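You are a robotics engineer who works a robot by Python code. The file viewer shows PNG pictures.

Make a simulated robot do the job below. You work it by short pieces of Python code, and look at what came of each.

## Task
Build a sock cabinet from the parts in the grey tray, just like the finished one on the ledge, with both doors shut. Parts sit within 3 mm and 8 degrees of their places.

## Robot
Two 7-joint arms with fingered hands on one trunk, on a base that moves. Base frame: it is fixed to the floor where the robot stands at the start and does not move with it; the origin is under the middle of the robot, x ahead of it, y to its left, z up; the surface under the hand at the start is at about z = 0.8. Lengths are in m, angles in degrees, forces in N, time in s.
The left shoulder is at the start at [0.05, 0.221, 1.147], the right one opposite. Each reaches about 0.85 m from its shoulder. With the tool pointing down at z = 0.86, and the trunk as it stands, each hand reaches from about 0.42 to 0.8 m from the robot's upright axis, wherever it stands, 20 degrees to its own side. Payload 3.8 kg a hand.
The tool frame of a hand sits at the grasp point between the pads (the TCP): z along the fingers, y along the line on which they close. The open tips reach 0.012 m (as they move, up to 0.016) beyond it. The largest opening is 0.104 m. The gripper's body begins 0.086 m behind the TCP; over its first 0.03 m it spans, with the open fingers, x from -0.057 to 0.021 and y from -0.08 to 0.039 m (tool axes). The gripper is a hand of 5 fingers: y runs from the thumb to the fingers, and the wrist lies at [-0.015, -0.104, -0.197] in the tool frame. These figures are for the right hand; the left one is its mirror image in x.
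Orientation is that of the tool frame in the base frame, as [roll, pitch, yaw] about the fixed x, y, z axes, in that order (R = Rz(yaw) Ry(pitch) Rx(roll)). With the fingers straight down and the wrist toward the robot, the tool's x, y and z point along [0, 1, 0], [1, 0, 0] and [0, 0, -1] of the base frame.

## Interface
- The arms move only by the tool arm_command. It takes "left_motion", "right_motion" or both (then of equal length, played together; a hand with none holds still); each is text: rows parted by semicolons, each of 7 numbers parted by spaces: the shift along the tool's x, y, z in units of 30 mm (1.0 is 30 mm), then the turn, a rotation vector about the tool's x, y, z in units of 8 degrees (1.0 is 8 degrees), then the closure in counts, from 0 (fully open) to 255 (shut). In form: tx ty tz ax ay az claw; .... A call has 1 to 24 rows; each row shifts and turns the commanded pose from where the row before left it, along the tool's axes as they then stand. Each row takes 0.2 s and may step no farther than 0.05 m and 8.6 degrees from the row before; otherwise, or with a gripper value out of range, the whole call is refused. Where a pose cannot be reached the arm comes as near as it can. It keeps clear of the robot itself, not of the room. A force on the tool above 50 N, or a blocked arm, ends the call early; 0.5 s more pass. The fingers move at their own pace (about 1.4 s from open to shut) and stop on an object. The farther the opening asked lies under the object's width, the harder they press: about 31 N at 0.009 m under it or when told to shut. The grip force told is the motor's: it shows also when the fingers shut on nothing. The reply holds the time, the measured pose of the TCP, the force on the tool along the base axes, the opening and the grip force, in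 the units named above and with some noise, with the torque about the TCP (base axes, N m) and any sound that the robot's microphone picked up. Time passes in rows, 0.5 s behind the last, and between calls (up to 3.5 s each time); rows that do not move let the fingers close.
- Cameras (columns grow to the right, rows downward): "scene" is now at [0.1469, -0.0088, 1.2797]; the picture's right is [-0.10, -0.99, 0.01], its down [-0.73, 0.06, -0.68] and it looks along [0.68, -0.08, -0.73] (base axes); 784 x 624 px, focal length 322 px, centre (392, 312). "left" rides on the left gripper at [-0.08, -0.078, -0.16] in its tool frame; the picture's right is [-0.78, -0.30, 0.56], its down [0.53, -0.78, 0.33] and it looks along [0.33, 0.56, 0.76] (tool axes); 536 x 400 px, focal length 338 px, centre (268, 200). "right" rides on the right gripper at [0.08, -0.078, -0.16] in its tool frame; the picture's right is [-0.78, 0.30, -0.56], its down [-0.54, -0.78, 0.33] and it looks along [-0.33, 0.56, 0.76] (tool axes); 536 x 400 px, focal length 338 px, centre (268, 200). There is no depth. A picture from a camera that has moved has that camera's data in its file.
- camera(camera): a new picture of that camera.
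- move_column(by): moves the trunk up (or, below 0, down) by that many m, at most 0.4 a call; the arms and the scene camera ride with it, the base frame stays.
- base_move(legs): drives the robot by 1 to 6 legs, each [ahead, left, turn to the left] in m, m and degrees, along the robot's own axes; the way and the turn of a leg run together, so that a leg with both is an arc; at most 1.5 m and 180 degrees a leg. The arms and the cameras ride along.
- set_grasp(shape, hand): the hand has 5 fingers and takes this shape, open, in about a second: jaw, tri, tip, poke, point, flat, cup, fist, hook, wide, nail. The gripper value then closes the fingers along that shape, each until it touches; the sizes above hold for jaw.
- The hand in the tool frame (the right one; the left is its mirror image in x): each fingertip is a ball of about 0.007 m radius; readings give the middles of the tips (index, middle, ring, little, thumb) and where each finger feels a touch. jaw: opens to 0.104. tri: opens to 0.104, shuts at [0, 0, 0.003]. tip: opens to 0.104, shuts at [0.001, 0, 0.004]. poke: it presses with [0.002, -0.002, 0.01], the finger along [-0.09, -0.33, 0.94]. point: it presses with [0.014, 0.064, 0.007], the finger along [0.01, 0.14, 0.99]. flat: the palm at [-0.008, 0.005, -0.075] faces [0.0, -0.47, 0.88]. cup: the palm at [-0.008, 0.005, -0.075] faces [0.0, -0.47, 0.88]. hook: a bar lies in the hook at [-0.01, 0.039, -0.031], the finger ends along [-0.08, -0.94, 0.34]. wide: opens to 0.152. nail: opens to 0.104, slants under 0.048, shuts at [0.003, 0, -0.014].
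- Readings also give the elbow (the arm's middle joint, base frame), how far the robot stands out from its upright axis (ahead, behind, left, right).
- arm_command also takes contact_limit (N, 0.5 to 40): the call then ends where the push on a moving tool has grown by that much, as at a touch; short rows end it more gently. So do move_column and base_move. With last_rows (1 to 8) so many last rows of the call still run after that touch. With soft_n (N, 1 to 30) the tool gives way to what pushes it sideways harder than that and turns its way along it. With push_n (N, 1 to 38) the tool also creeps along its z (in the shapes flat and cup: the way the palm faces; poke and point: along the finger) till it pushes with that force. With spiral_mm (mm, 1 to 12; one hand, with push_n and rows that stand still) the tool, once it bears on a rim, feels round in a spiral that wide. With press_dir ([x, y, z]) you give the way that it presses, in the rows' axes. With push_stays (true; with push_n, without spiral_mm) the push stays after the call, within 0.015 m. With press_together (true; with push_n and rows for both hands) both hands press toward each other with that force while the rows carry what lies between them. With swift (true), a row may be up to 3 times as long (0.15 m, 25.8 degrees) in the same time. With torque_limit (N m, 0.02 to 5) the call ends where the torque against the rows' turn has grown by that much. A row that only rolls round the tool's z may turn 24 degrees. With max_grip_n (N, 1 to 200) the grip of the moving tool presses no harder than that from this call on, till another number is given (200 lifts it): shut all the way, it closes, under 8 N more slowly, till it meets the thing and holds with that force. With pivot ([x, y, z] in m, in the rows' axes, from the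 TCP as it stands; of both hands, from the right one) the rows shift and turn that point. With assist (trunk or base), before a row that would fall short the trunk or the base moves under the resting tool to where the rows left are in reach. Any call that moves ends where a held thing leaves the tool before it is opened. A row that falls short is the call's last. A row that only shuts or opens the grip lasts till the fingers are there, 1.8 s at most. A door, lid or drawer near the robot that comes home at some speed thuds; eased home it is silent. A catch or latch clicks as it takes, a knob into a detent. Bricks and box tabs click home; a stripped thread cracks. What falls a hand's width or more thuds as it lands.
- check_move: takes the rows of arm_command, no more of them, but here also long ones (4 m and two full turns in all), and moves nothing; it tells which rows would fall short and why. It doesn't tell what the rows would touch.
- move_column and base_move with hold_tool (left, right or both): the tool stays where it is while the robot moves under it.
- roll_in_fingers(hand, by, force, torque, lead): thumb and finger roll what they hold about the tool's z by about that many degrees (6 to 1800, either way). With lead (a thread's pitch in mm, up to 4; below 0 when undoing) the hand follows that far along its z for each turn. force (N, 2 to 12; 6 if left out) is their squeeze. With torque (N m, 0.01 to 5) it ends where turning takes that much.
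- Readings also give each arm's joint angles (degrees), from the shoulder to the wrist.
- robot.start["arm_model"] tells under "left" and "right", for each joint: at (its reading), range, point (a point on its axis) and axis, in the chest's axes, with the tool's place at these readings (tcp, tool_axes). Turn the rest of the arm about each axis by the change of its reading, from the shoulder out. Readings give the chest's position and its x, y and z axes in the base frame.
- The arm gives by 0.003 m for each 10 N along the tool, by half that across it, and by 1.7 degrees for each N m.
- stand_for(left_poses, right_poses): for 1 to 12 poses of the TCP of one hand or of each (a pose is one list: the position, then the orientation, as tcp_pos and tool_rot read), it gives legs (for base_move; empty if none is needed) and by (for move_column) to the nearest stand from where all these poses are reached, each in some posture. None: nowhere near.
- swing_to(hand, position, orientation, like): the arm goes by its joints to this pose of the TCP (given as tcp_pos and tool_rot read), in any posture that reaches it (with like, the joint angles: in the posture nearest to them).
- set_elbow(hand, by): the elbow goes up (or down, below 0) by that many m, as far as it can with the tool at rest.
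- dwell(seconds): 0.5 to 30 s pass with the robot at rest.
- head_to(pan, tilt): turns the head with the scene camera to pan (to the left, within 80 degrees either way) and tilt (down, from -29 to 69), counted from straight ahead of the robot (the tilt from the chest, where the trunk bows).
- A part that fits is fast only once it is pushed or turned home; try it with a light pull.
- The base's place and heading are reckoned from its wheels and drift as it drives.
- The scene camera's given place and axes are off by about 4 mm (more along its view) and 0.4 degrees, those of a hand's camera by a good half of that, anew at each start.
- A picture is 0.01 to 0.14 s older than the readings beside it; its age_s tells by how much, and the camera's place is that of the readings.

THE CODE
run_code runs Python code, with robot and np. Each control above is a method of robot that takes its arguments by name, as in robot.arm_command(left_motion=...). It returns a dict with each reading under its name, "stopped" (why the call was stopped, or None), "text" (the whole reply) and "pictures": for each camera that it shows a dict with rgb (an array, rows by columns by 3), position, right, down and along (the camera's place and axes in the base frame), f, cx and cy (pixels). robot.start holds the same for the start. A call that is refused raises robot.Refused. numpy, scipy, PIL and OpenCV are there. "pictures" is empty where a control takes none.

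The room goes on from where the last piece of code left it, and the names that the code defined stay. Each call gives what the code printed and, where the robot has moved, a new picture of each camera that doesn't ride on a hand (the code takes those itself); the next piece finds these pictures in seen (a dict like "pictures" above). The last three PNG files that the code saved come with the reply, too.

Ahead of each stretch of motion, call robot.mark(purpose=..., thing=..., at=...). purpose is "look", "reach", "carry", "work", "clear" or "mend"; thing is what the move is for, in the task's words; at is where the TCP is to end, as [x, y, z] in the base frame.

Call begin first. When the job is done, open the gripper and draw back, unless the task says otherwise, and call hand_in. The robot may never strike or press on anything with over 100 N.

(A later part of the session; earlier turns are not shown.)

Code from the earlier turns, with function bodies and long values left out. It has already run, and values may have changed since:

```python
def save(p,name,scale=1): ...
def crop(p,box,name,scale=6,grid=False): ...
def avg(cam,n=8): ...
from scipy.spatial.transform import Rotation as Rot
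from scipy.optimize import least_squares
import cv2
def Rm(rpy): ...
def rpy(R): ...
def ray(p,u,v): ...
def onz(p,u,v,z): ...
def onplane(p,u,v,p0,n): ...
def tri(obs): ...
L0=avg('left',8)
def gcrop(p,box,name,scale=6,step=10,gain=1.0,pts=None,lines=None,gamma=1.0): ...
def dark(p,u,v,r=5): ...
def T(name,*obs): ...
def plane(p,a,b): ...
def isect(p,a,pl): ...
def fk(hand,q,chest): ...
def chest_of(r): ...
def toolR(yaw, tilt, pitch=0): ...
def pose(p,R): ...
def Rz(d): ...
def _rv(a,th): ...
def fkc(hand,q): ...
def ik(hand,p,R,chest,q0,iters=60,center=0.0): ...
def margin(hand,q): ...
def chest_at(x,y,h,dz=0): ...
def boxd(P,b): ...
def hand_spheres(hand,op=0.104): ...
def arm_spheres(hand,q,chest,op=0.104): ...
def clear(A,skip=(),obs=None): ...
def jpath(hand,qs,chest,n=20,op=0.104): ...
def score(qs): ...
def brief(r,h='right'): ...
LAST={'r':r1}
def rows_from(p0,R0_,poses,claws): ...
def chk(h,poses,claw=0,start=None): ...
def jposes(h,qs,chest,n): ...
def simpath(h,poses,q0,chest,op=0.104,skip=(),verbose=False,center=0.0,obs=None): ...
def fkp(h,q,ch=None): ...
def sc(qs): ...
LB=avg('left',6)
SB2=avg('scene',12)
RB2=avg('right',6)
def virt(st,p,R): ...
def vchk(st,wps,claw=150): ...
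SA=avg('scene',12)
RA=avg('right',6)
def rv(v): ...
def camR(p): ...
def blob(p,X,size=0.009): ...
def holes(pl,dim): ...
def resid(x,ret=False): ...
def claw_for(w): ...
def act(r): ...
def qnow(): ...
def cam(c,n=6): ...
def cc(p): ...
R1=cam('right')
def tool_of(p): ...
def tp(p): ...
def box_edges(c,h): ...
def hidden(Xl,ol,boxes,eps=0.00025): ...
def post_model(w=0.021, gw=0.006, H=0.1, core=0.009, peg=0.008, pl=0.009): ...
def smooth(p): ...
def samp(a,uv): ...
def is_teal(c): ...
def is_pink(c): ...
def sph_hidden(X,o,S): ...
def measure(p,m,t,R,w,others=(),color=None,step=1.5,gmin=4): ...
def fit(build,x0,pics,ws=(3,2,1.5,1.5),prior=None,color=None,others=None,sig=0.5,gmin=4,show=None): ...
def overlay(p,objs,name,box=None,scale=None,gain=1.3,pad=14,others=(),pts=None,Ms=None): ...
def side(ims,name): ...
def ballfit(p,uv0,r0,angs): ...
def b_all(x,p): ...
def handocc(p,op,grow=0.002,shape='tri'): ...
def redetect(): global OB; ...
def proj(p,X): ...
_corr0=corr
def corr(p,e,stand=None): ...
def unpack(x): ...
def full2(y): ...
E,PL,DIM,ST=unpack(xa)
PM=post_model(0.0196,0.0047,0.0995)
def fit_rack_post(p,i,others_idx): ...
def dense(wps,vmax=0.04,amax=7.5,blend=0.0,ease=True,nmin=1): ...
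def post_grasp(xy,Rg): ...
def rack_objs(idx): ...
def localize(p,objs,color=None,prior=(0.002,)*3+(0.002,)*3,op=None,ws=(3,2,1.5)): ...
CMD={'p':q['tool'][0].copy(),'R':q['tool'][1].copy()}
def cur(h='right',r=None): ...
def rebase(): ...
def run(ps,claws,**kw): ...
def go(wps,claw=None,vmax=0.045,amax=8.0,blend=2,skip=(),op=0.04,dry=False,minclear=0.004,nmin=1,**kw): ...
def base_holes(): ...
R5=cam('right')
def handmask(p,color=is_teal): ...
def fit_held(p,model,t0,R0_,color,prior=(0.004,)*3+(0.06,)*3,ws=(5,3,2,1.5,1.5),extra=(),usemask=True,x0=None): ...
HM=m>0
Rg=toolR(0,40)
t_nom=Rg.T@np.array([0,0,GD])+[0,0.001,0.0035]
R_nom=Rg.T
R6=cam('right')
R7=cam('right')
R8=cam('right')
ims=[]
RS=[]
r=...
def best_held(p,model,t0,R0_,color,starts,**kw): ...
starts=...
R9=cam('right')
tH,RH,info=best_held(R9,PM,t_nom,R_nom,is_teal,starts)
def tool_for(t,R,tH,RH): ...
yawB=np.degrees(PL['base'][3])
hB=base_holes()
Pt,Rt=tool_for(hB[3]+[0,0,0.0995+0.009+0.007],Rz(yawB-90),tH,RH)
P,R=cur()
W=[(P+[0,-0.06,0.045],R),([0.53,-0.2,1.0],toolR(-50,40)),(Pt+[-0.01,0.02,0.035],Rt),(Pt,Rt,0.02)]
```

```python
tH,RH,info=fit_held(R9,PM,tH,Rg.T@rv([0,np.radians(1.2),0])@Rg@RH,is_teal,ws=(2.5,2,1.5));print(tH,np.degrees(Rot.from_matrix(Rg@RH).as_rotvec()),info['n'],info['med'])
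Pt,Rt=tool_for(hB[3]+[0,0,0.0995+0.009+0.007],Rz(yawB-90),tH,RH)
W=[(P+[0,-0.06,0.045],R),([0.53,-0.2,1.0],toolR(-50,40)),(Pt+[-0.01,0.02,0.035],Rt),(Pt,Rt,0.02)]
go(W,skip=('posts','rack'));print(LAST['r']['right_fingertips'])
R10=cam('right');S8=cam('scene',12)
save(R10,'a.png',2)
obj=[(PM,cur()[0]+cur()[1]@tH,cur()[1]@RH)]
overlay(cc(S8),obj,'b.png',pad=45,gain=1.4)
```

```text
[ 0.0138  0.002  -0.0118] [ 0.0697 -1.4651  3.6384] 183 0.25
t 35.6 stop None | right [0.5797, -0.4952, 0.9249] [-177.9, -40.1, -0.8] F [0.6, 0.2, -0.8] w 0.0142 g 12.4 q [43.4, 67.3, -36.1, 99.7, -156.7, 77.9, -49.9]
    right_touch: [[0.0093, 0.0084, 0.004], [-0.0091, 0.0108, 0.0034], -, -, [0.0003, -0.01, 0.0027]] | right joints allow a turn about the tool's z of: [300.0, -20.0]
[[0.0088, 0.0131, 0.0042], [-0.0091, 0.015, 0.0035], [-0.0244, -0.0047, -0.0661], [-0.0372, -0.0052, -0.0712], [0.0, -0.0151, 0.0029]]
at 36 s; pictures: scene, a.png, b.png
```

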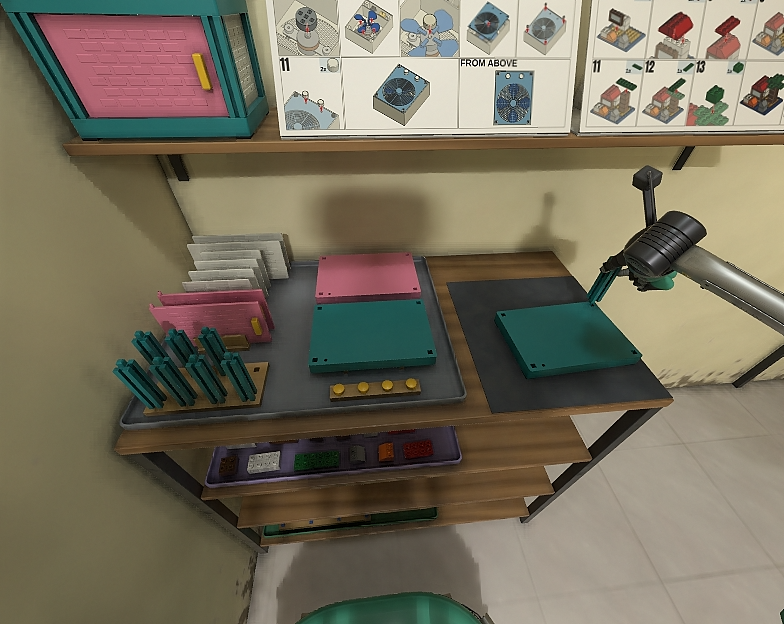

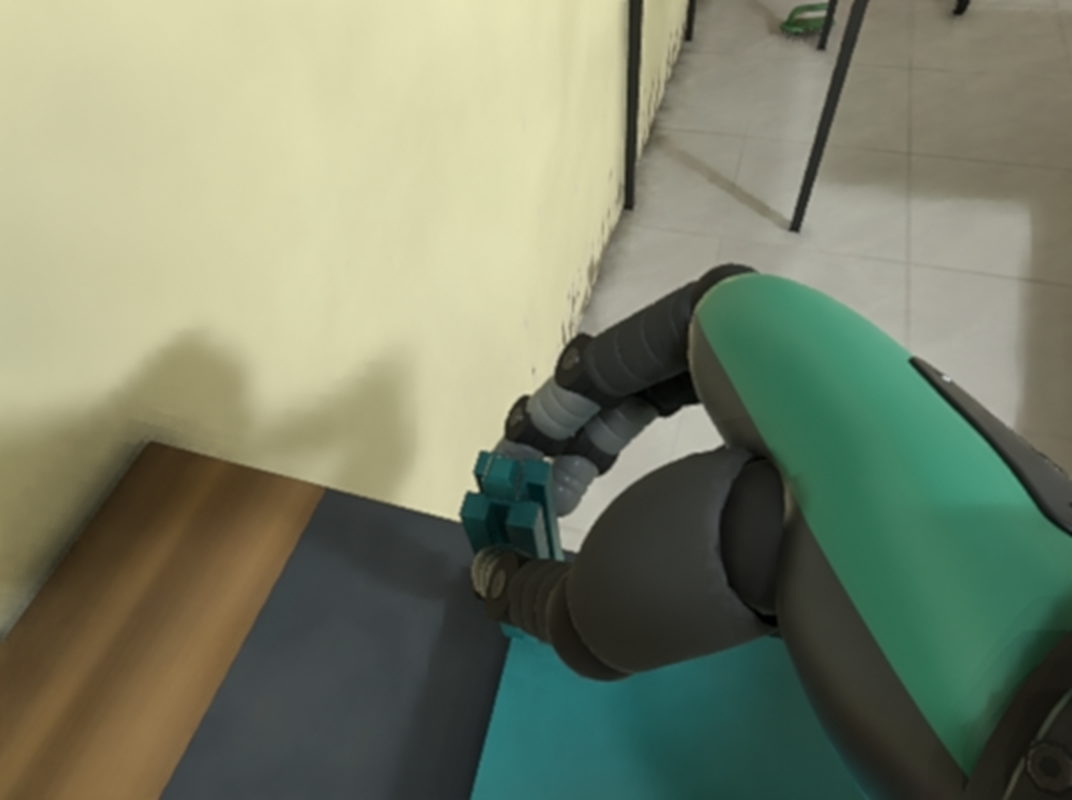

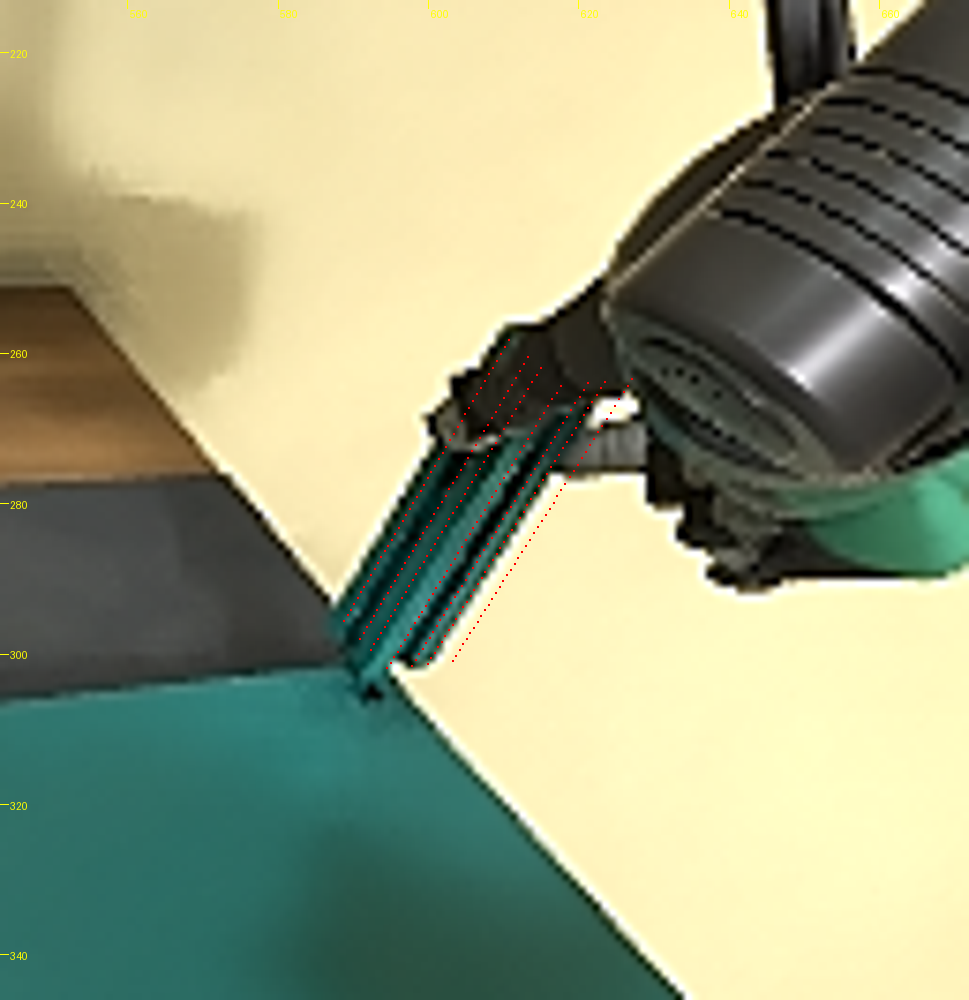

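```python
def score_of(build,x,pics,color,w=1.5):
    s=0
    for p in pics:
        objs=build(x,p)
        for k,(m,t,R) in enumerate(objs):
            M=measure(p,m,t,R,w,[o for i,o in enumerate(objs) if i!=k],m.get('color',color))
            if M is None or not len(M['ei']): continue
            Eg=np.array(m['edges']);X=t+(Eg[M['ei'],0]+(Eg[M['ei'],1]-Eg[M['ei'],0])*M['ts'][:,None])@R.T
            r=((proj(p,X)-M['q'])*M['n']).sum(1);s+=(M['w']*np.exp(-r*r/0.5)).sum()
    return s
def hpic(p,mask=None):
    q=cc(p);q['_sm']=smooth(p);q['tool']=tp(p);q['mask']=HM if mask is None else mask;return q
def held_build(model,t0,R0_,piv):
    def b(x,pp):
        P,R=pp['tool'];Q=rv(x[3:6]);t=piv+Q@(t0-piv)+x[:3]
        if pp.get('shift') is not None: P=P+x[pp['shift']:pp['shift']+3]
        return [(model,P+R@t,R@Q@R0_)]
    return b
def held_pose(x,t0,R0_,piv): Q=rv(x[3:6]);return piv+Q@(t0-piv)+x[:3],Q@R0_
PIV=np.array([0,0,0.0035])
def post_inhand(p,t0,R0_,verbose=True,tilts=(-5,-2.5,0,2.5,5)):
    q=hpic(p);b=held_build(PM,t0,R0_,PIV);out=[]
    x1,_=fit(b,np.zeros(6),[q],ws=(5,3,2),prior=(0.003,)*3+(0.08,)*3,color=is_teal)
    t1,R1_=held_pose(x1,t0,R0_,PIV);b=held_build(PM,t1,R1_,t1)
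    for a in tilts:
        for c in (0,):
            x,info=fit(b,np.r_[0,0,0,R1_@np.radians([c,a,0])],[q],ws=(2.5,1.5,1.5),prior=(0.002,)*3+(0.05,)*3,color=is_teal)
            out.append((score_of(b,x,[q],is_teal),x,info))
    out.sort(key=lambda o:-o[0]);t,R=held_pose(out[0][1],t1,R1_,t1)
    if verbose: print([round(o[0]) for o in out],t,np.degrees(Rot.from_matrix(Rg@R).as_rotvec()),out[0][2]['n'],out[0][2]['med'])
    return t,R,q,[(PM,q['tool'][0]+q['tool'][1]@t,q['tool'][1]@R)]
ims=[]
for p in (R9,R10):
    t_,R_,q,ob=post_inhand(p,tH,RH);ims.append(overlay(q,ob,None,pad=20,scale=6,gain=1.6))
    if p is R9: tH9,RH9=t_,R_
ims.append(overlay(cc(S8),[(PM,cur()[0]+cur()[1]@tH9,cur()[1]@RH9)],None,pad=12,scale=10,gain=1.2))
side(ims,'a.png');print(cur()[0],tp(R10)[0],R10['read']['right_tcp_pos'],rpy(cur()[1]),rpy(tp(R10)[1]))
```

```text
[121, 121, 120, 116, 114] [ 0.0137  0.0021 -0.0116] [ 0.4512 -2.4416  3.5557] 184 0.24
[115, 115, 110, 110, 108] [ 0.0133  0.0014 -0.0113] [-0.1914 -0.4786  3.6064] 183 0.24
[ 0.5796 -0.4954  0.9268] [ 0.5794 -0.4948  0.9244] [0.5797, -0.4952, 0.9249] [-178.0951  -39.8682   -0.8492] [-177.9621  -40.1369   -0.7796]
at 36 s; pictures: a.png
```

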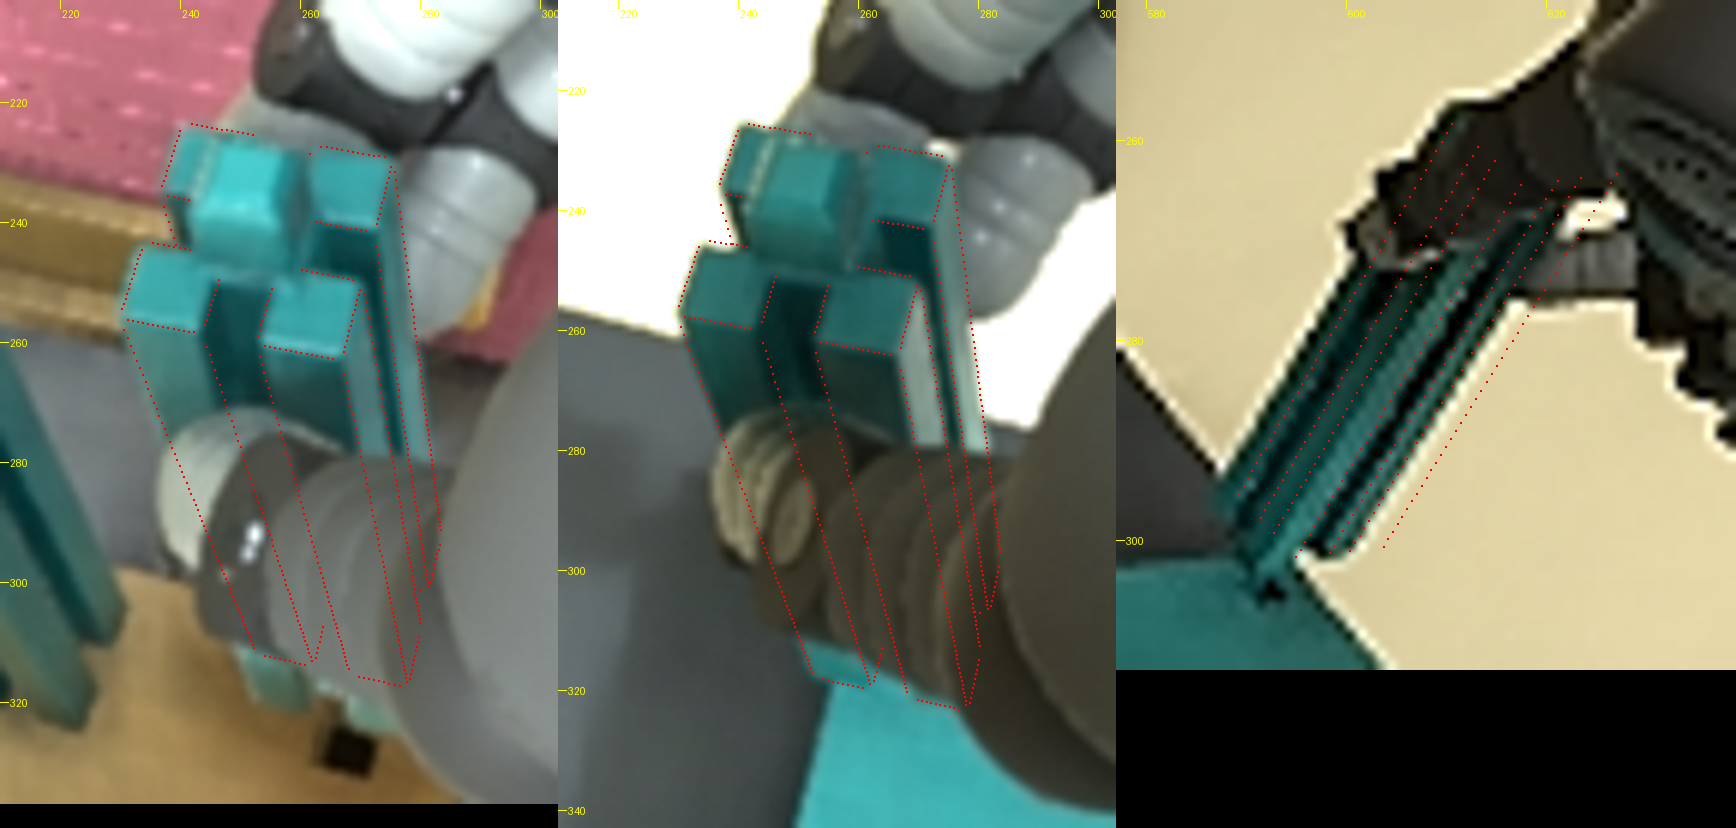

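```python
def loc_holes(p,keys=('base','teal','pink'),prior=(0.001,)*3+(0.002,)*3,tol=1.2,skip=(),verbose=True,extra=()):
    q=cc(p);obs=[]
    for k in keys:
        for j,X in enumerate(holes(PL[k],DIM)):
            if (k,j) in skip: continue
            uv=blob(q,X,0.009 if j<4 else 0.006)
            if uv is not None and np.linalg.norm(proj(q,X)[0]-uv)<tol: obs.append((X,uv))
    obs+=list(extra)
    X=np.array([o[0] for o in obs]);U=np.array([o[1] for o in obs])
    f=lambda e:np.r_[((proj(_corr0(q,e),X)-U)/0.2).ravel(),e/np.array(prior)]
    s=least_squares(f,np.zeros(6),loss='soft_l1',x_scale=0.001);q2=_corr0(q,s.x);q2['_sm']=smooth(p)
    if verbose: print('holes',len(obs),'shift px',(proj(q,X)-U).mean(0).round(2),'rms',(proj(q2,X)-U).std().round(2))
    return q2
S8c=loc_holes(S8,skip=[('base',3)])
def post_joint(pr,ps_,t0,R0_,Ptool,occ=True):
    q=hpic(pr);s=dict(ps_);s['tool']=Ptool;s['shift']=6
    S=hand_spheres('right',0.02);S=np.r_[S,[[-0.015,-0.104,-0.197,0.055]]];s['occ']=np.c_[Ptool[0]+S[:,:3]@Ptool[1].T,S[:,3]+0.001]
    b=held_build(PM,t0,R0_,t0);out=[]
    for a in (0,1.5,-1.5,3):
        x,info=fit(b,np.r_[0,0,0,R0_@np.radians([0,a,0]),0,0,0],[q,s],ws=(2,1.5,1.2,1.2),prior=(0.002,)*3+(0.06,)*3+(0.0015,)*3,color=is_teal)
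        out.append((score_of(b,x,[q,s],is_teal),x,info))
    out.sort(key=lambda o:-o[0]);x=out[0][1];t,R=held_pose(x,t0,R0_,t0)
    print([round(o[0]) for o in out],t,np.degrees(Rot.from_matrix(Rg@R).as_rotvec()),'shift',x[6:],out[0][2]['n'],out[0][2]['med'])
    side([overlay(q,b(x,q),None,pad=20,scale=6,gain=1.6),overlay(s,b(x,s),None,pad=14,scale=11,gain=1.3)],'a.png')
    return t,R,b(x,s)[0][1:]
tH,RH,_,_=post_inhand(R10,tH,RH)
P,R=cur();Pm=(P+tp(R10)[0]+R10['read']['right_tcp_pos'])/3
tH,RH,(Tw,Rw)=post_joint(R10,S8c,tH,RH,(Pm,tp(R10)[1]))
print('peg tip',Tw+Rw@[0,0,-0.1085],'hole',hB[3],'rot',np.degrees(Rot.from_matrix(Rw@Rz(yawB-90).T).as_rotvec()))
```

```text
holes 13 shift px [ 0.09 -0.07] rms 0.1
[115, 115, 110, 110, 108] [ 0.0133  0.0014 -0.0113] [-0.1914 -0.4786  3.6064] 183 0.24
[259, 259, 194, 189] [ 0.0135  0.0013 -0.0116] [-0.1686 -0.4863  3.484 ] shift [0.0016 0.0013 0.    ] 334 0.17
peg tip [ 0.584  -0.4935  0.8344] hole [ 0.5826 -0.4979  0.8291] rot [1.0668 0.0089 0.0055]
at 36 s; pictures: a.png
```

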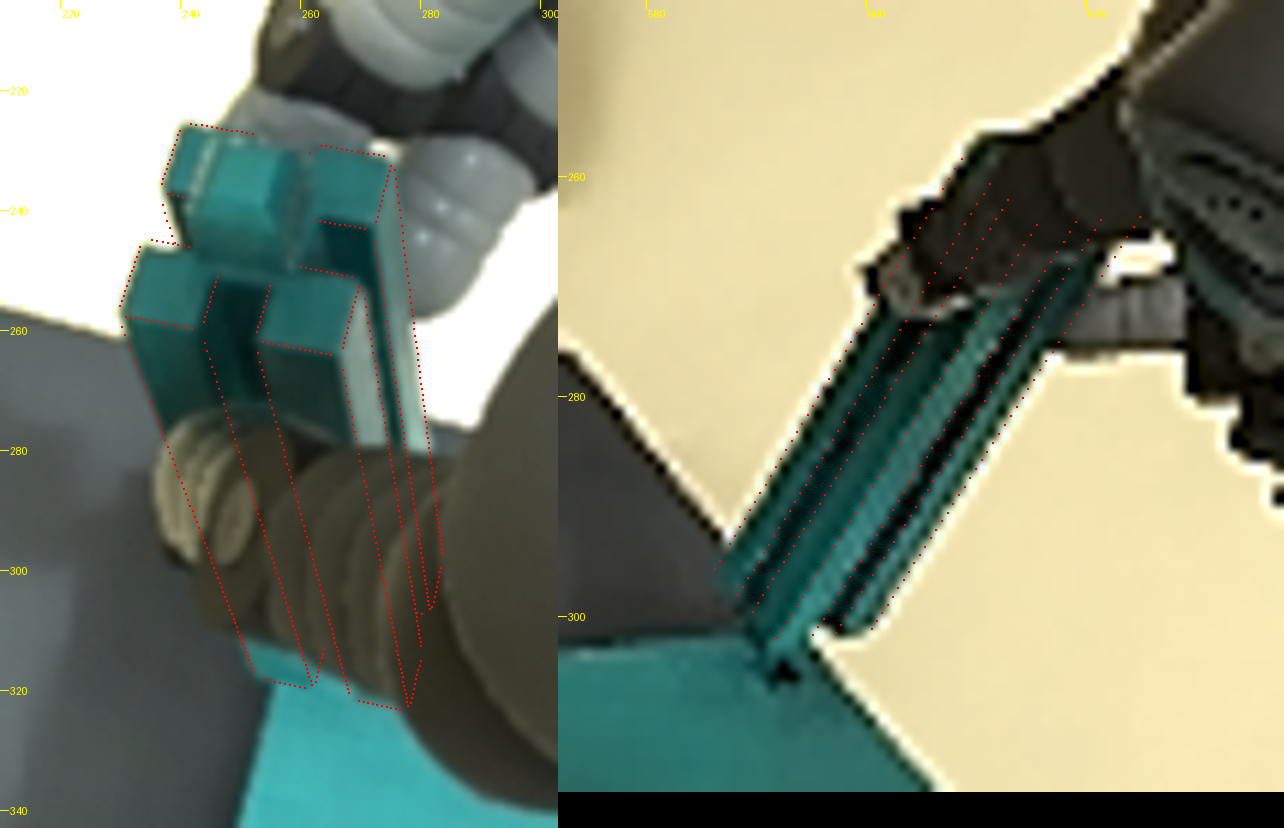

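```python
def sq(c,h,z): 
    P=[np.array([c[0]+sx*h,c[1]+sy*h,z]) for sx,sy in((-1,-1),(1,-1),(1,1),(-1,1))];return [(P[i],P[(i+1)%4]) for i in range(4)]
def plate_model(a=0.148,b=0.218,th=0.022,hw=0.0088,color=is_teal,withholes=True):
    ed=[]
    for e in box_edges([0,0,-th/2],[a/2,b/2,th/2]):
        d=e[1]-e[0];L=np.linalg.norm(d)
        if L>0.05: ed.append((e[0]+d/L*0.005,e[1]-d/L*0.005))
    if withholes:
        for sx in(-1,1):
            for sy in(-1,1): ed+=sq((sx*DIM[0]/2,sy*DIM[1]/2),hw/2,0)
    return dict(boxes=[([0,0,-th/2],[a/2,b/2,th/2])],edges=ed,color=color)
def prep(c,s_,p,op=0.104):
    q=corr(p,E[c],ST[s_]);q['_sm']=smooth(p);q['cam']=c;return q
def handpoly(kind):
    m=np.zeros((400,536),np.uint8)
    poly=[(240,160),(340,120),(536,120),(536,400),(195,400),(195,340),(225,280),(240,230)]
    cv2.fillPoly(m,[np.array(poly)],1);m=m>0
    return m if kind=='right' else m[:,::-1]
for nm,key,lst,col in (('teal','teal',[('left',1,LB),('right',2,R1),('right',2,RA),('left',0,L0),('scene',2,SA),('scene',1,SB2)],is_teal),('base','base',[('right',1,RB2),('right',2,RA),('scene',2,SA),('scene',1,SB2)],is_teal),('pink','pink',[('left',1,LB),('right',2,R1),('right',2,RA),('left',0,L0),('scene',2,SA)],is_pink)):
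    pics=[]
    for i,(c,s_,p) in enumerate(lst):
        q=prep(c,s_,p);q['i']=i
        if c!='scene': q['mask']=handpoly(c)
        pics.append(q)
    pl=PL[key]
    b=lambda x,p:[(plate_model(*x[:4],color=col),pl[:3]+x[4+3*p['i']:7+3*p['i']],rv([0,0,pl[3]]))]
    x,info=fit(b,np.r_[0.148,0.218,0.022,0.0088,np.zeros(3*len(pics))],pics,prior=[0.01]*4+[0.0008]*3*len(pics),ws=(2.5,1.5,1.5))
    print(nm,x[:4],info['n'],info['med'],info['sd'][:4])
    if nm=='base': overlay(pics[0],b(x,pics[0]),'b.png',gain=1.3)
    if nm=='teal': overlay(pics[0],b(x,pics[0]),'a.png',gain=1.3)
```

```text
teal [0.1502 0.2194 0.0214 0.0077] 1754 0.12 [0.0002 0.0003 0.0004 0.0002]
base [0.1502 0.22   0.0213 0.0073] 1412 0.12 [0.0002 0.0003 0.0004 0.0004]
pink [0.1506 0.2201 0.0208 0.0076] 1638 0.09 [0.0002 0.0003 0.0003 0.0003]
at 36 s; pictures: a.png, b.png
```

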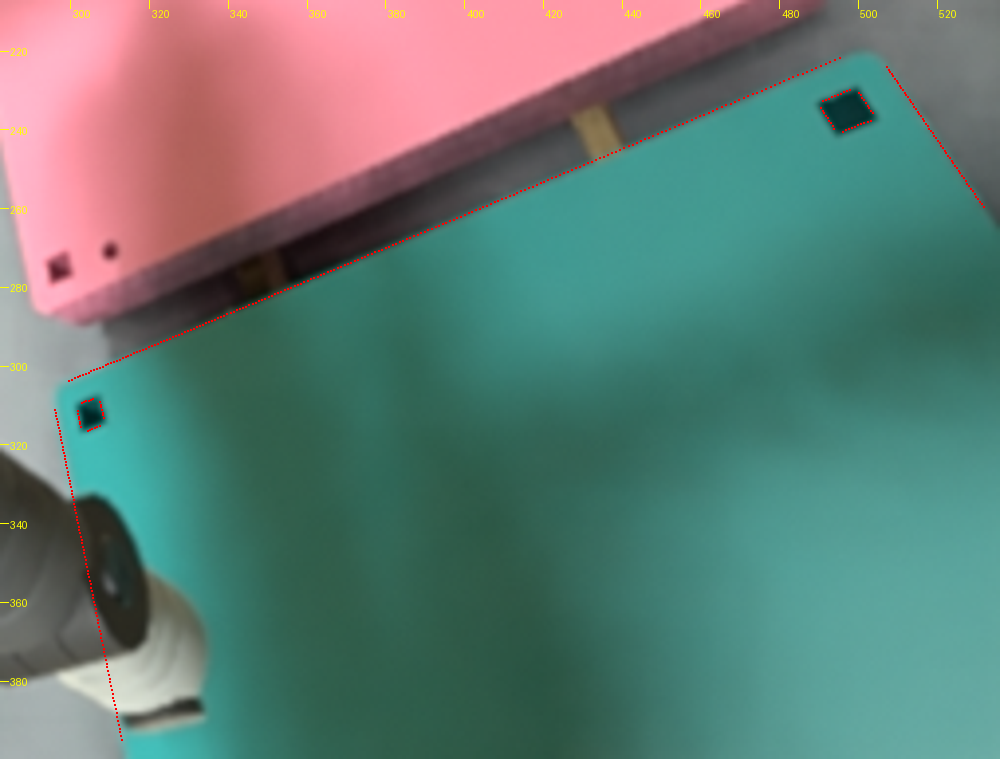

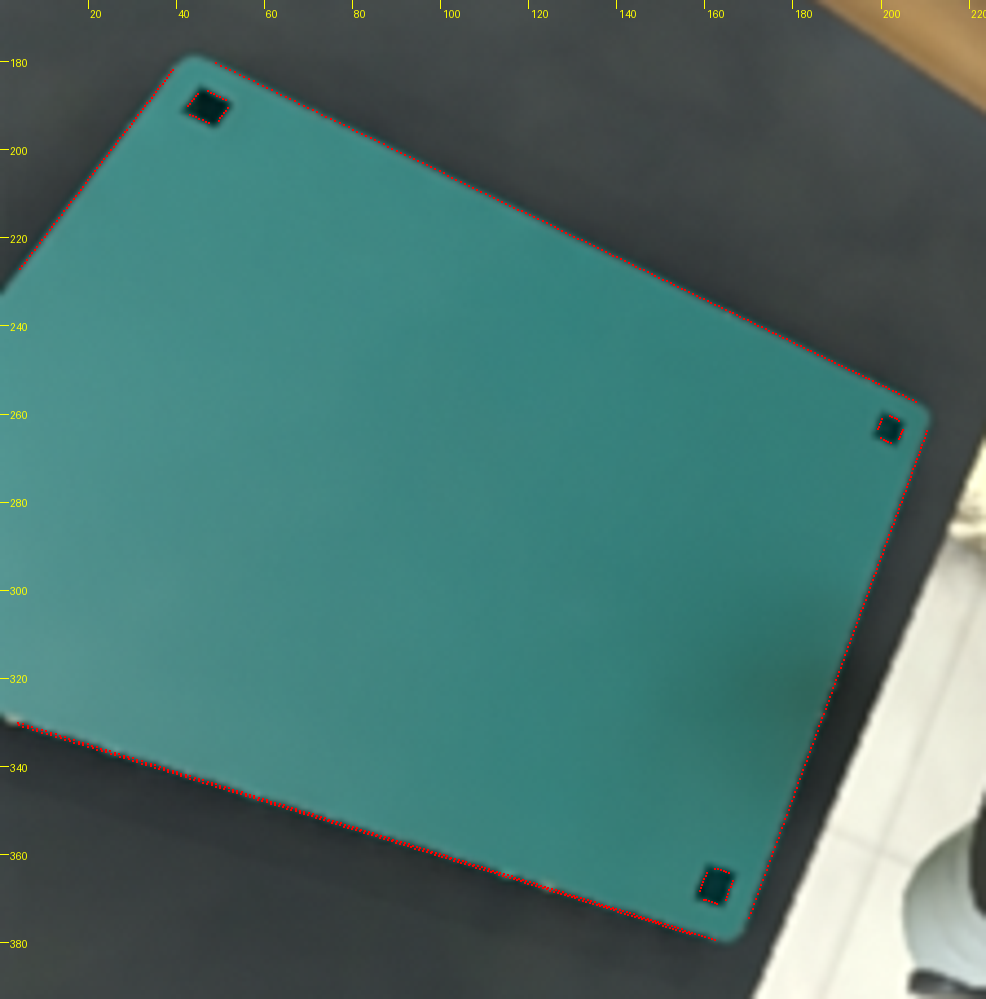

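```python
PLM=plate_model(0.1501,0.2199,0.0215,0.0077)
def base_obj(): return (PLM,np.array(PL['base'][:3]),rv([0,0,PL['base'][3]]))
def armocc(P,R,op=0.02,grow=0.001):
    S=hand_spheres('right',op);S=np.c_[P+S[:,:3]@R.T,S[:,3]+grow]
    A=arm_spheres('right',qnow(),chest_of(LAST['r']))[-14:]
    return np.r_[S,A]
def joint(pr,sc,model,t0,R0_,statics,color,starts=(np.zeros(6),),pin=(0.002,0.05),ph=(0.0013,0.004),ws=(2.5,1.5,1.2,1.2),mask=None,op=0.02,name='a.png',pads=(60,16),gmin=4,verbose=True):
    q=hpic(pr,mask);Pc,Rc=q['tool'];Pm=(Pc+np.array(pr['read']['right_tcp_pos']))/2;pics=[q]
    if sc is not None:
        s=dict(sc);s['occ']=armocc(Pm,Rc,op);s['scene']=True;pics.append(s)
    model=dict(model,color=color)
    def true(x): return Pm+x[6:9],rv(x[9:12])@Rc
    def b(x,pp):
        t,R=held_pose(x,t0,R0_,t0);Pt,Rt=true(x)
        if pp.get('scene'): return [(model,Pt+Rt@t,Rt@R)]+list(statics)
        Z=Rc@Rt.T
        return [(model,Pc+Rc@t,Rc@R)]+[(m,Pc+Z@(tt-Pt),Z@RR) for m,tt,RR in statics]
    out=[]
    for s0 in starts:
        x,info=fit(b,np.r_[s0,np.zeros(6)],pics,ws=ws,prior=(pin[0],)*3+(pin[1],)*3+(ph[0],)*3+(ph[1],)*3,gmin=gmin)
        out.append((score_of(b,x,pics,None),x,info))
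    out.sort(key=lambda o:-o[0]);x=out[0][1];t,R=held_pose(x,t0,R0_,t0);Pt,Rt=true(x)
    if verbose: print('scores',[round(o[0]) for o in out],'inhand',t,'d',np.degrees(x[3:6]).round(1),'hand shift',x[6:9],np.degrees(x[9:]).round(2),'n',out[0][2]['n'],'med',out[0][2]['med'])
    if name:
        ims=[]
        for pp,pad in zip(pics,pads):
            ob=b(x,pp);c=np.array([ob[0][1]+ob[0][2]@v for e in ob[0][0]['edges'] for v in e]);uv=proj(pp,c);Hh,W=pp['rgb'].shape[:2]
            box=(max(0,int(uv[:,0].min()-pad)),max(0,int(uv[:,1].min()-pad/2)),min(W,int(uv[:,0].max()+pad)),min(Hh,int(uv[:,1].max()+pad)))
            ims.append(overlay(pp,ob,None,box=box,scale=min(10,800/max(box[3]-box[1],box[2]-box[0])),gain=1.4))
        side(ims,name)
    return dict(t=t,R=R,tool=(Pt,Rt),T=Pt+Rt@t,Rw=Rt@R,x=x,info=out[0][2])
J=joint(R10,S8c,PM,tH,RH,[base_obj()],is_teal,ph=(0.002,0.004),ws=(3,2,1.5,1.2))
print('peg tip',J['T']+J['Rw']@[0,0,-0.1085],'hole',hB[3],'rot',np.degrees(Rot.from_matrix(J['Rw']@Rz(yawB-90).T).as_rotvec()))
```

```text
scores [606] inhand [ 0.0135  0.0013 -0.0116] d [-0.  0. -0.] hand shift [ 0.0012  0.0017 -0.0001] [-0.01  0.02  0.  ] n 740 med 0.13
peg tip [ 0.5836 -0.4931  0.8336] hole [ 0.5826 -0.4979  0.8291] rot [1.0327 0.0228 0.0118]
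at 36 s; pictures: a.png
```

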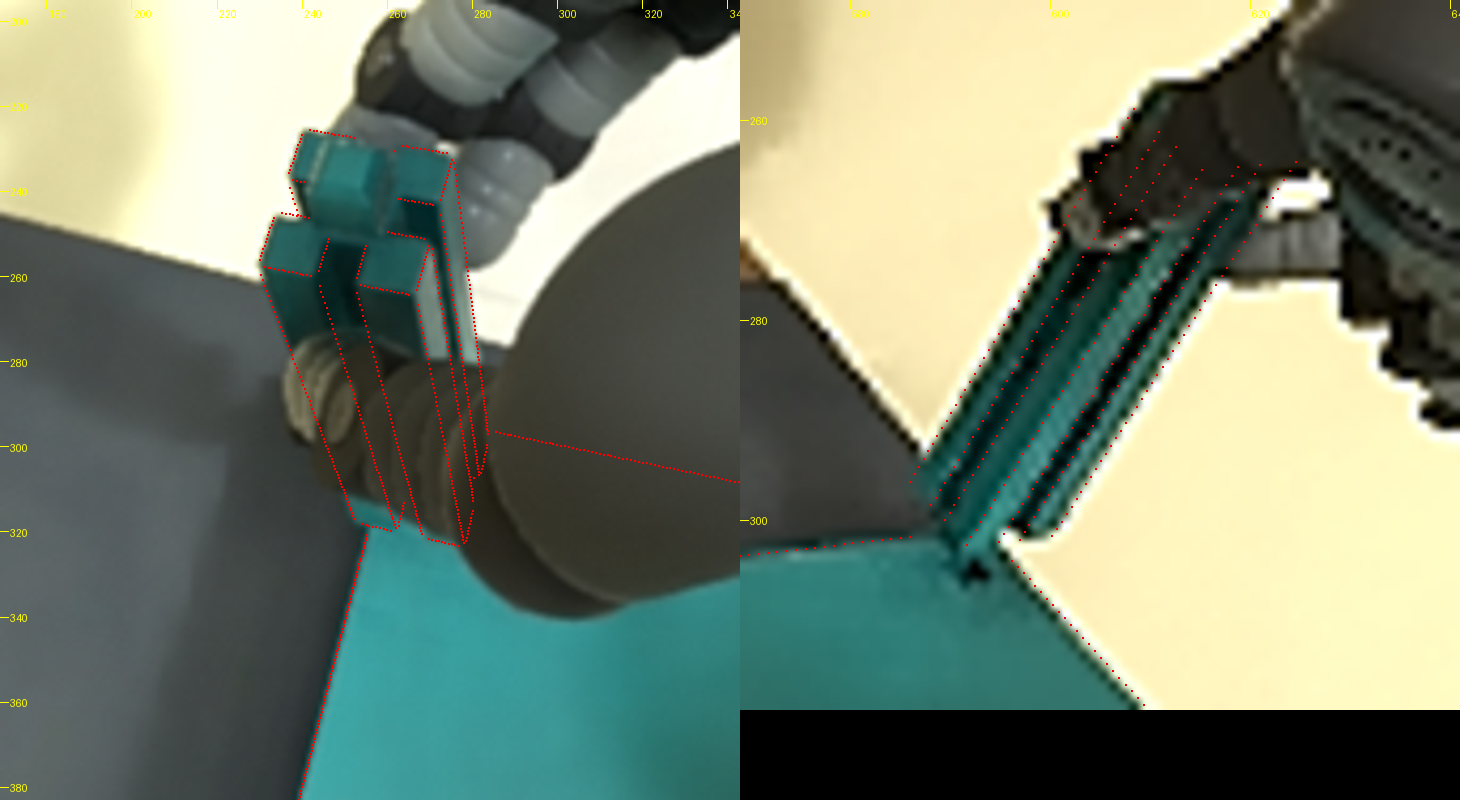

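```python
def adopt(J): CMD['p'],CMD['R']=J['tool'][0].copy(),J['tool'][1].copy()
adopt(J);tH,RH=J['t'],J['R']
Phome,Rt=tool_for(hB[3]+[0,0,0.0995],Rz(yawB-90),tH,RH)
robot.mark(purpose="carry",thing="first post into the base plate's rear right hole",at=[float(v) for v in Phome])
ps=dense([cur(),(Phome+[0,0,0.0125],Rt,0.004),(Phome+[0,0,-0.002],Rt,0.003)],blend=0,ease=False,amax=1)
r=run(ps,255,contact_limit=4);print(Phome,r['right_fingertips'],r['right_ft_torque'])
R11=cam('right');S9=cam('scene',12);S9c=loc_holes(S9,skip=[('base',3)])
J=joint(R11,S9c,PM,tH,RH,[base_obj()],is_teal,ph=(0.002,0.004),ws=(3,2,1.5,1.2))
print('shoulder',J['T']+J['Rw']@[0,0,-0.0995]-hB[3],'rot',np.degrees(Rot.from_matrix(J['Rw']@Rz(yawB-90).T).as_rotvec()))
```

```text
t 37.2 stop None | right [0.5786, -0.4984, 0.9102] [-179.2, -40.0, 0.2] F [0.2, 0.7, -0.6] w 0.014 g 12.1 q [42.2, 67.1, -37.1, 98.9, -158.6, 76.4, -48.8]
    right_touch: [[0.0089, 0.009, 0.0042], [-0.0096, 0.0096, 0.0031], -, -, [0.0013, -0.0101, 0.003]] | right joints allow a turn about the tool's z of: [300.0, -10.0]
[ 0.5798 -0.4965  0.911 ] [[0.0088, 0.0131, 0.0042], [-0.0091, 0.015, 0.0035], [-0.0244, -0.0047, -0.0661], [-0.0372, -0.0052, -0.0712], [0.0, -0.0151, 0.0029]] [-0.01, 0.01, 0.01]
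holes 13 shift px [ 0.09 -0.08] rms 0.1
scores [529] inhand [ 0.0133  0.0015 -0.0108] d [-1.8  0.5 -1. ] hand shift [ 0.0014 -0.0016  0.0007] [ 0.02 -0.06 -0.06] n 696 med 0.17
shoulder [ 0.0011 -0.0083 -0.0009] rot [-1.9381 -0.584  -0.3697]
at 37 s; pictures: scene, a.png
```

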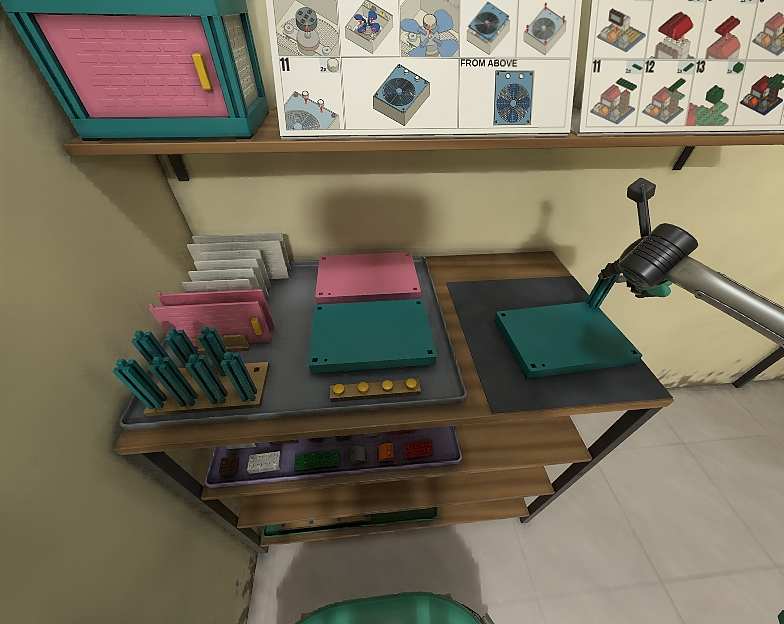

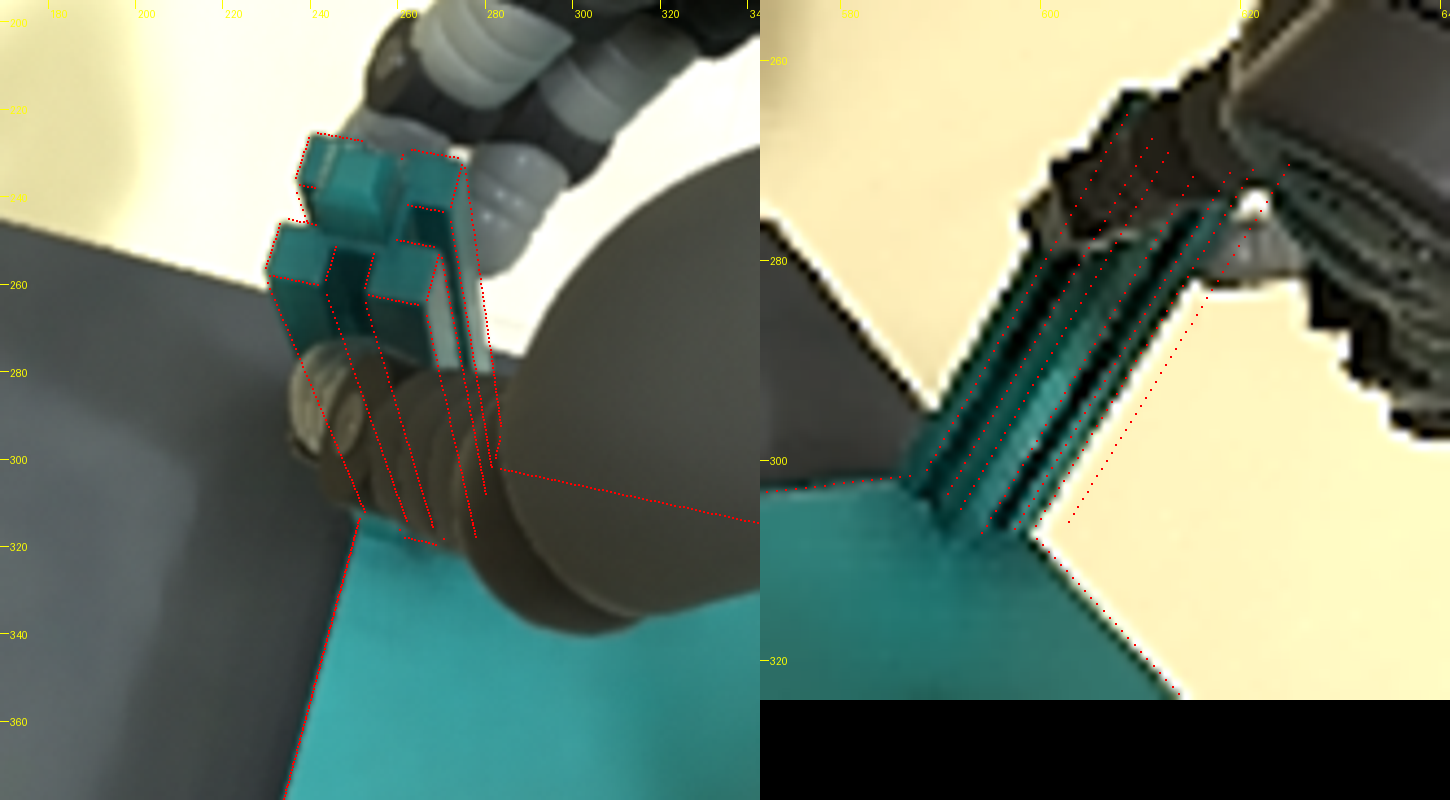

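```python
robot.mark(purpose="work",thing="press the first post home",at=[float(v) for v in Phome])
P,R=cur()
ps=[(P-[0,0,0.001*i],R) for i in range(1,9)]
r=run(ps,255,contact_limit=12);print(r['right_fingertips'],r['right_ft_torque']);print(r['text'])
R12=cam('right');S10=cam('scene',12)
side([gcrop(R12,(200,200,320,350),None,5,gain=1.4),gcrop(S10,(570,255,640,325),None,10,gain=1.3)],'a.png')
```

```text
t 39.1 stop None | right [0.578, -0.499, 0.9078] [-179.3, -40.3, 0.2] F [-0.3, -0.5, 8.1] w 0.0141 g 12.0 q [41.8, 66.9, -37.3, 98.6, -159.3, 75.7, -48.2]
    right_touch: [[0.0089, 0.009, 0.0044], [-0.0085, 0.0097, 0.003], -, -, [0.0029, -0.0113, 0.0039]] | right joints allow a turn about the tool's z of: [300.0, -10.0]
[[0.0088, 0.0131, 0.0042], [-0.0091, 0.015, 0.0035], [-0.0244, -0.0047, -0.0661], [-0.0372, -0.0052, -0.0712], [0.0009, -0.0148, 0.003]] [0.02, -0.03, 0.02]
time_s: 39.1
left_tcp_pos: [0.0462, 0.2366, 0.4662]
left_tool_rot: [178.2, -3.8, 84.8]
left_ft_force: [1.2, -0.4, 0.5]
left_ft_torque: [0.0, -0.02, 0.0]
left_grip_width: 0.1036
left_grip_force: 0.1
left_shape: jaw
left_fingertips: [[-0.005, 0.0583, 0.0033], [0.0106, 0.0593, 0.0032], [0.0286, 0.06, -0.0007], [0.0437, 0.0569, -0.0192], [-0.0001, -0.059, 0.002]]
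left_joint angles: [-48.4, 8.3, -1.5, 85.6, 10.0, 10.0, -8.5]
left_elbow: [-0.1941, 0.2476, 0.9627]
right_tcp_pos: [0.578, -0.499, 0.9078]
right_tool_rot: [-179.3, -40.3, 0.2]
right_ft_force: [-0.3, -0.5, 8.1]
right_ft_torque: [0.02, -0.03, 0.02]
right_grip_width: 0.0141
right_grip_force: 12.0
right_shape: tri
right_fingertips: [[0.0088, 0.0131, 0.0042], [-0.0091, 0.015, 0.0035], [-0.0244, -0.0047, -0.0661], [-0.0372, -0.0052, -0.0712], [0.0009, -0.0148, 0.003]]
right_touch: [[0.0089, 0.009, 0.0044], [-0.0085, 0.0097, 0.003], -, -, [0.0029, -0.0113, 0.0039]]
right_joint angles: [41.8, 66.9, -37.3, 98.6, -159.3, 75.7, -48.2]
right_elbow: [0.1277, -0.4958, 1.0476]
right joints allow a turn about the tool's z of: [300.0, -10.0]
trunk travel left (down, up): [-0.224, 0.232]
robot x, y, heading: [-0.0184, -0.0128, 0.0]
stands out: [0.618, 0.341, 0.315, 0.555]
chest position: [-0.0098, -0.0126, 1.1512]
chest axes: [[0.99, 0.0049, -0.1413], [-0.005, 1.0, -0.0005], [0.1413, 0.0012, 0.99]]
head pan, tilt: [-6.1, 36.0]
stops so far: 1
at 39 s; pictures: scene, a.png
```

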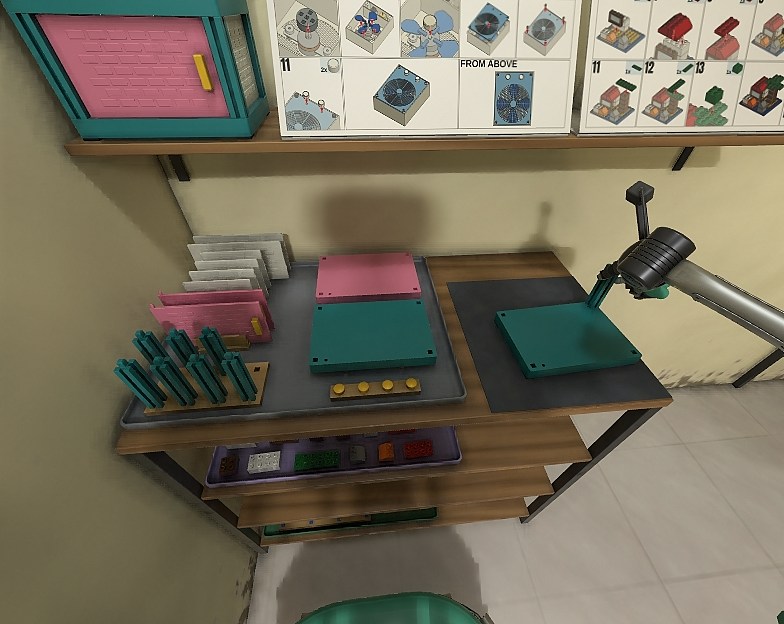

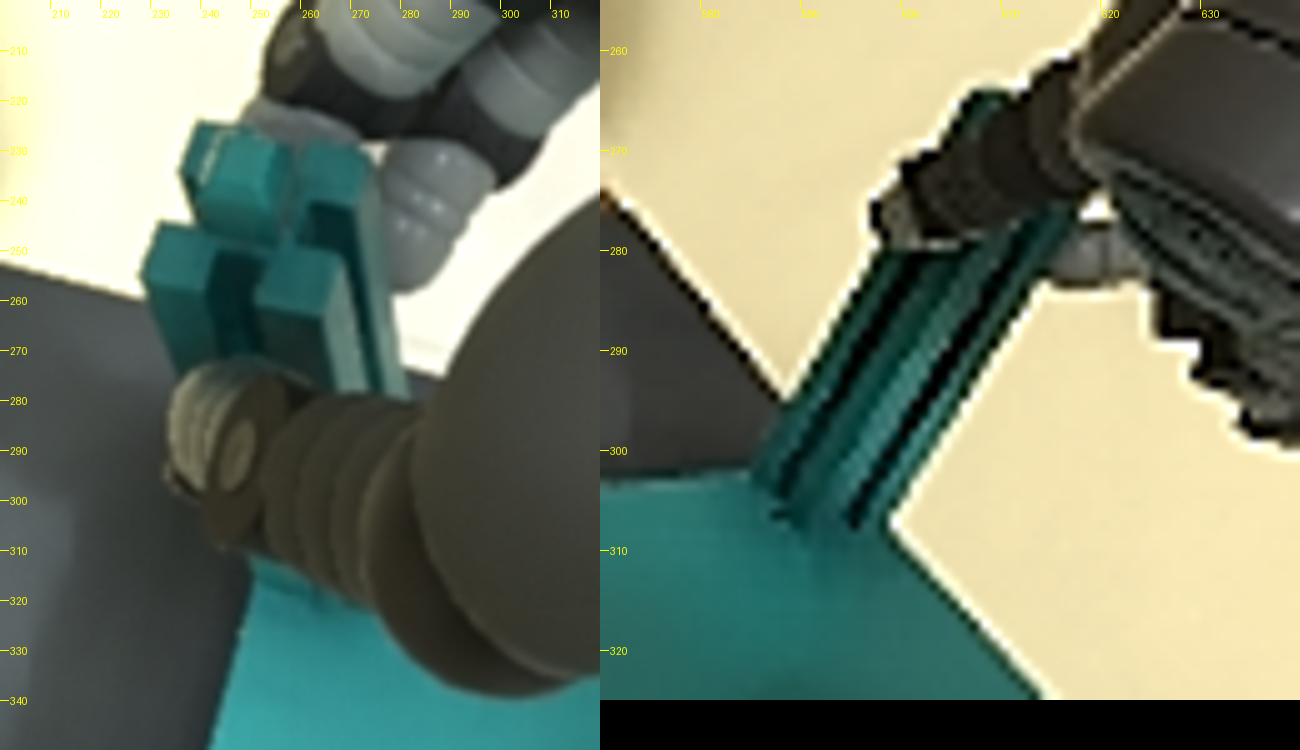

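```python
P,R=cur()
ps=[(P-[0,0,0.0015*i],R) for i in range(1,5)]+[(P-[0,0,0.006],R)]*2
r=run(ps,255);print(r['right_fingertips'],r['right_ft_torque'])
R13=cam('right');S11=cam('scene',12)
side([gcrop(R13,(200,200,320,350),None,5,gain=1.4),gcrop(S11,(570,255,640,325),None,10,gain=1.3)],'a.png')
```

```text
t 40.3 stop None | right [0.5782, -0.4982, 0.907] [-179.4, -40.8, 0.4] F [-0.4, -1.1, 14.3] w 0.0144 g 12.3 q [41.4, 66.9, -37.4, 98.5, -159.8, 75.2, -47.7]
    right_mean force: [-1.78, -0.46, 14.04] | right_touch: [[0.0084, 0.0108, 0.0046], [-0.0092, 0.0102, 0.0027], -, -, [0.0022, -0.0101, 0.0038]] | right joints allow a turn about the tool's z of: [300.0, -10.0]
[[0.0082, 0.0141, 0.0043], [-0.0091, 0.015, 0.0035], [-0.0244, -0.0047, -0.0661], [-0.0372, -0.0052, -0.0712], [0.0022, -0.0151, 0.0033]] [0.0, -0.07, 0.09]
at 40 s; pictures: scene, a.png
```

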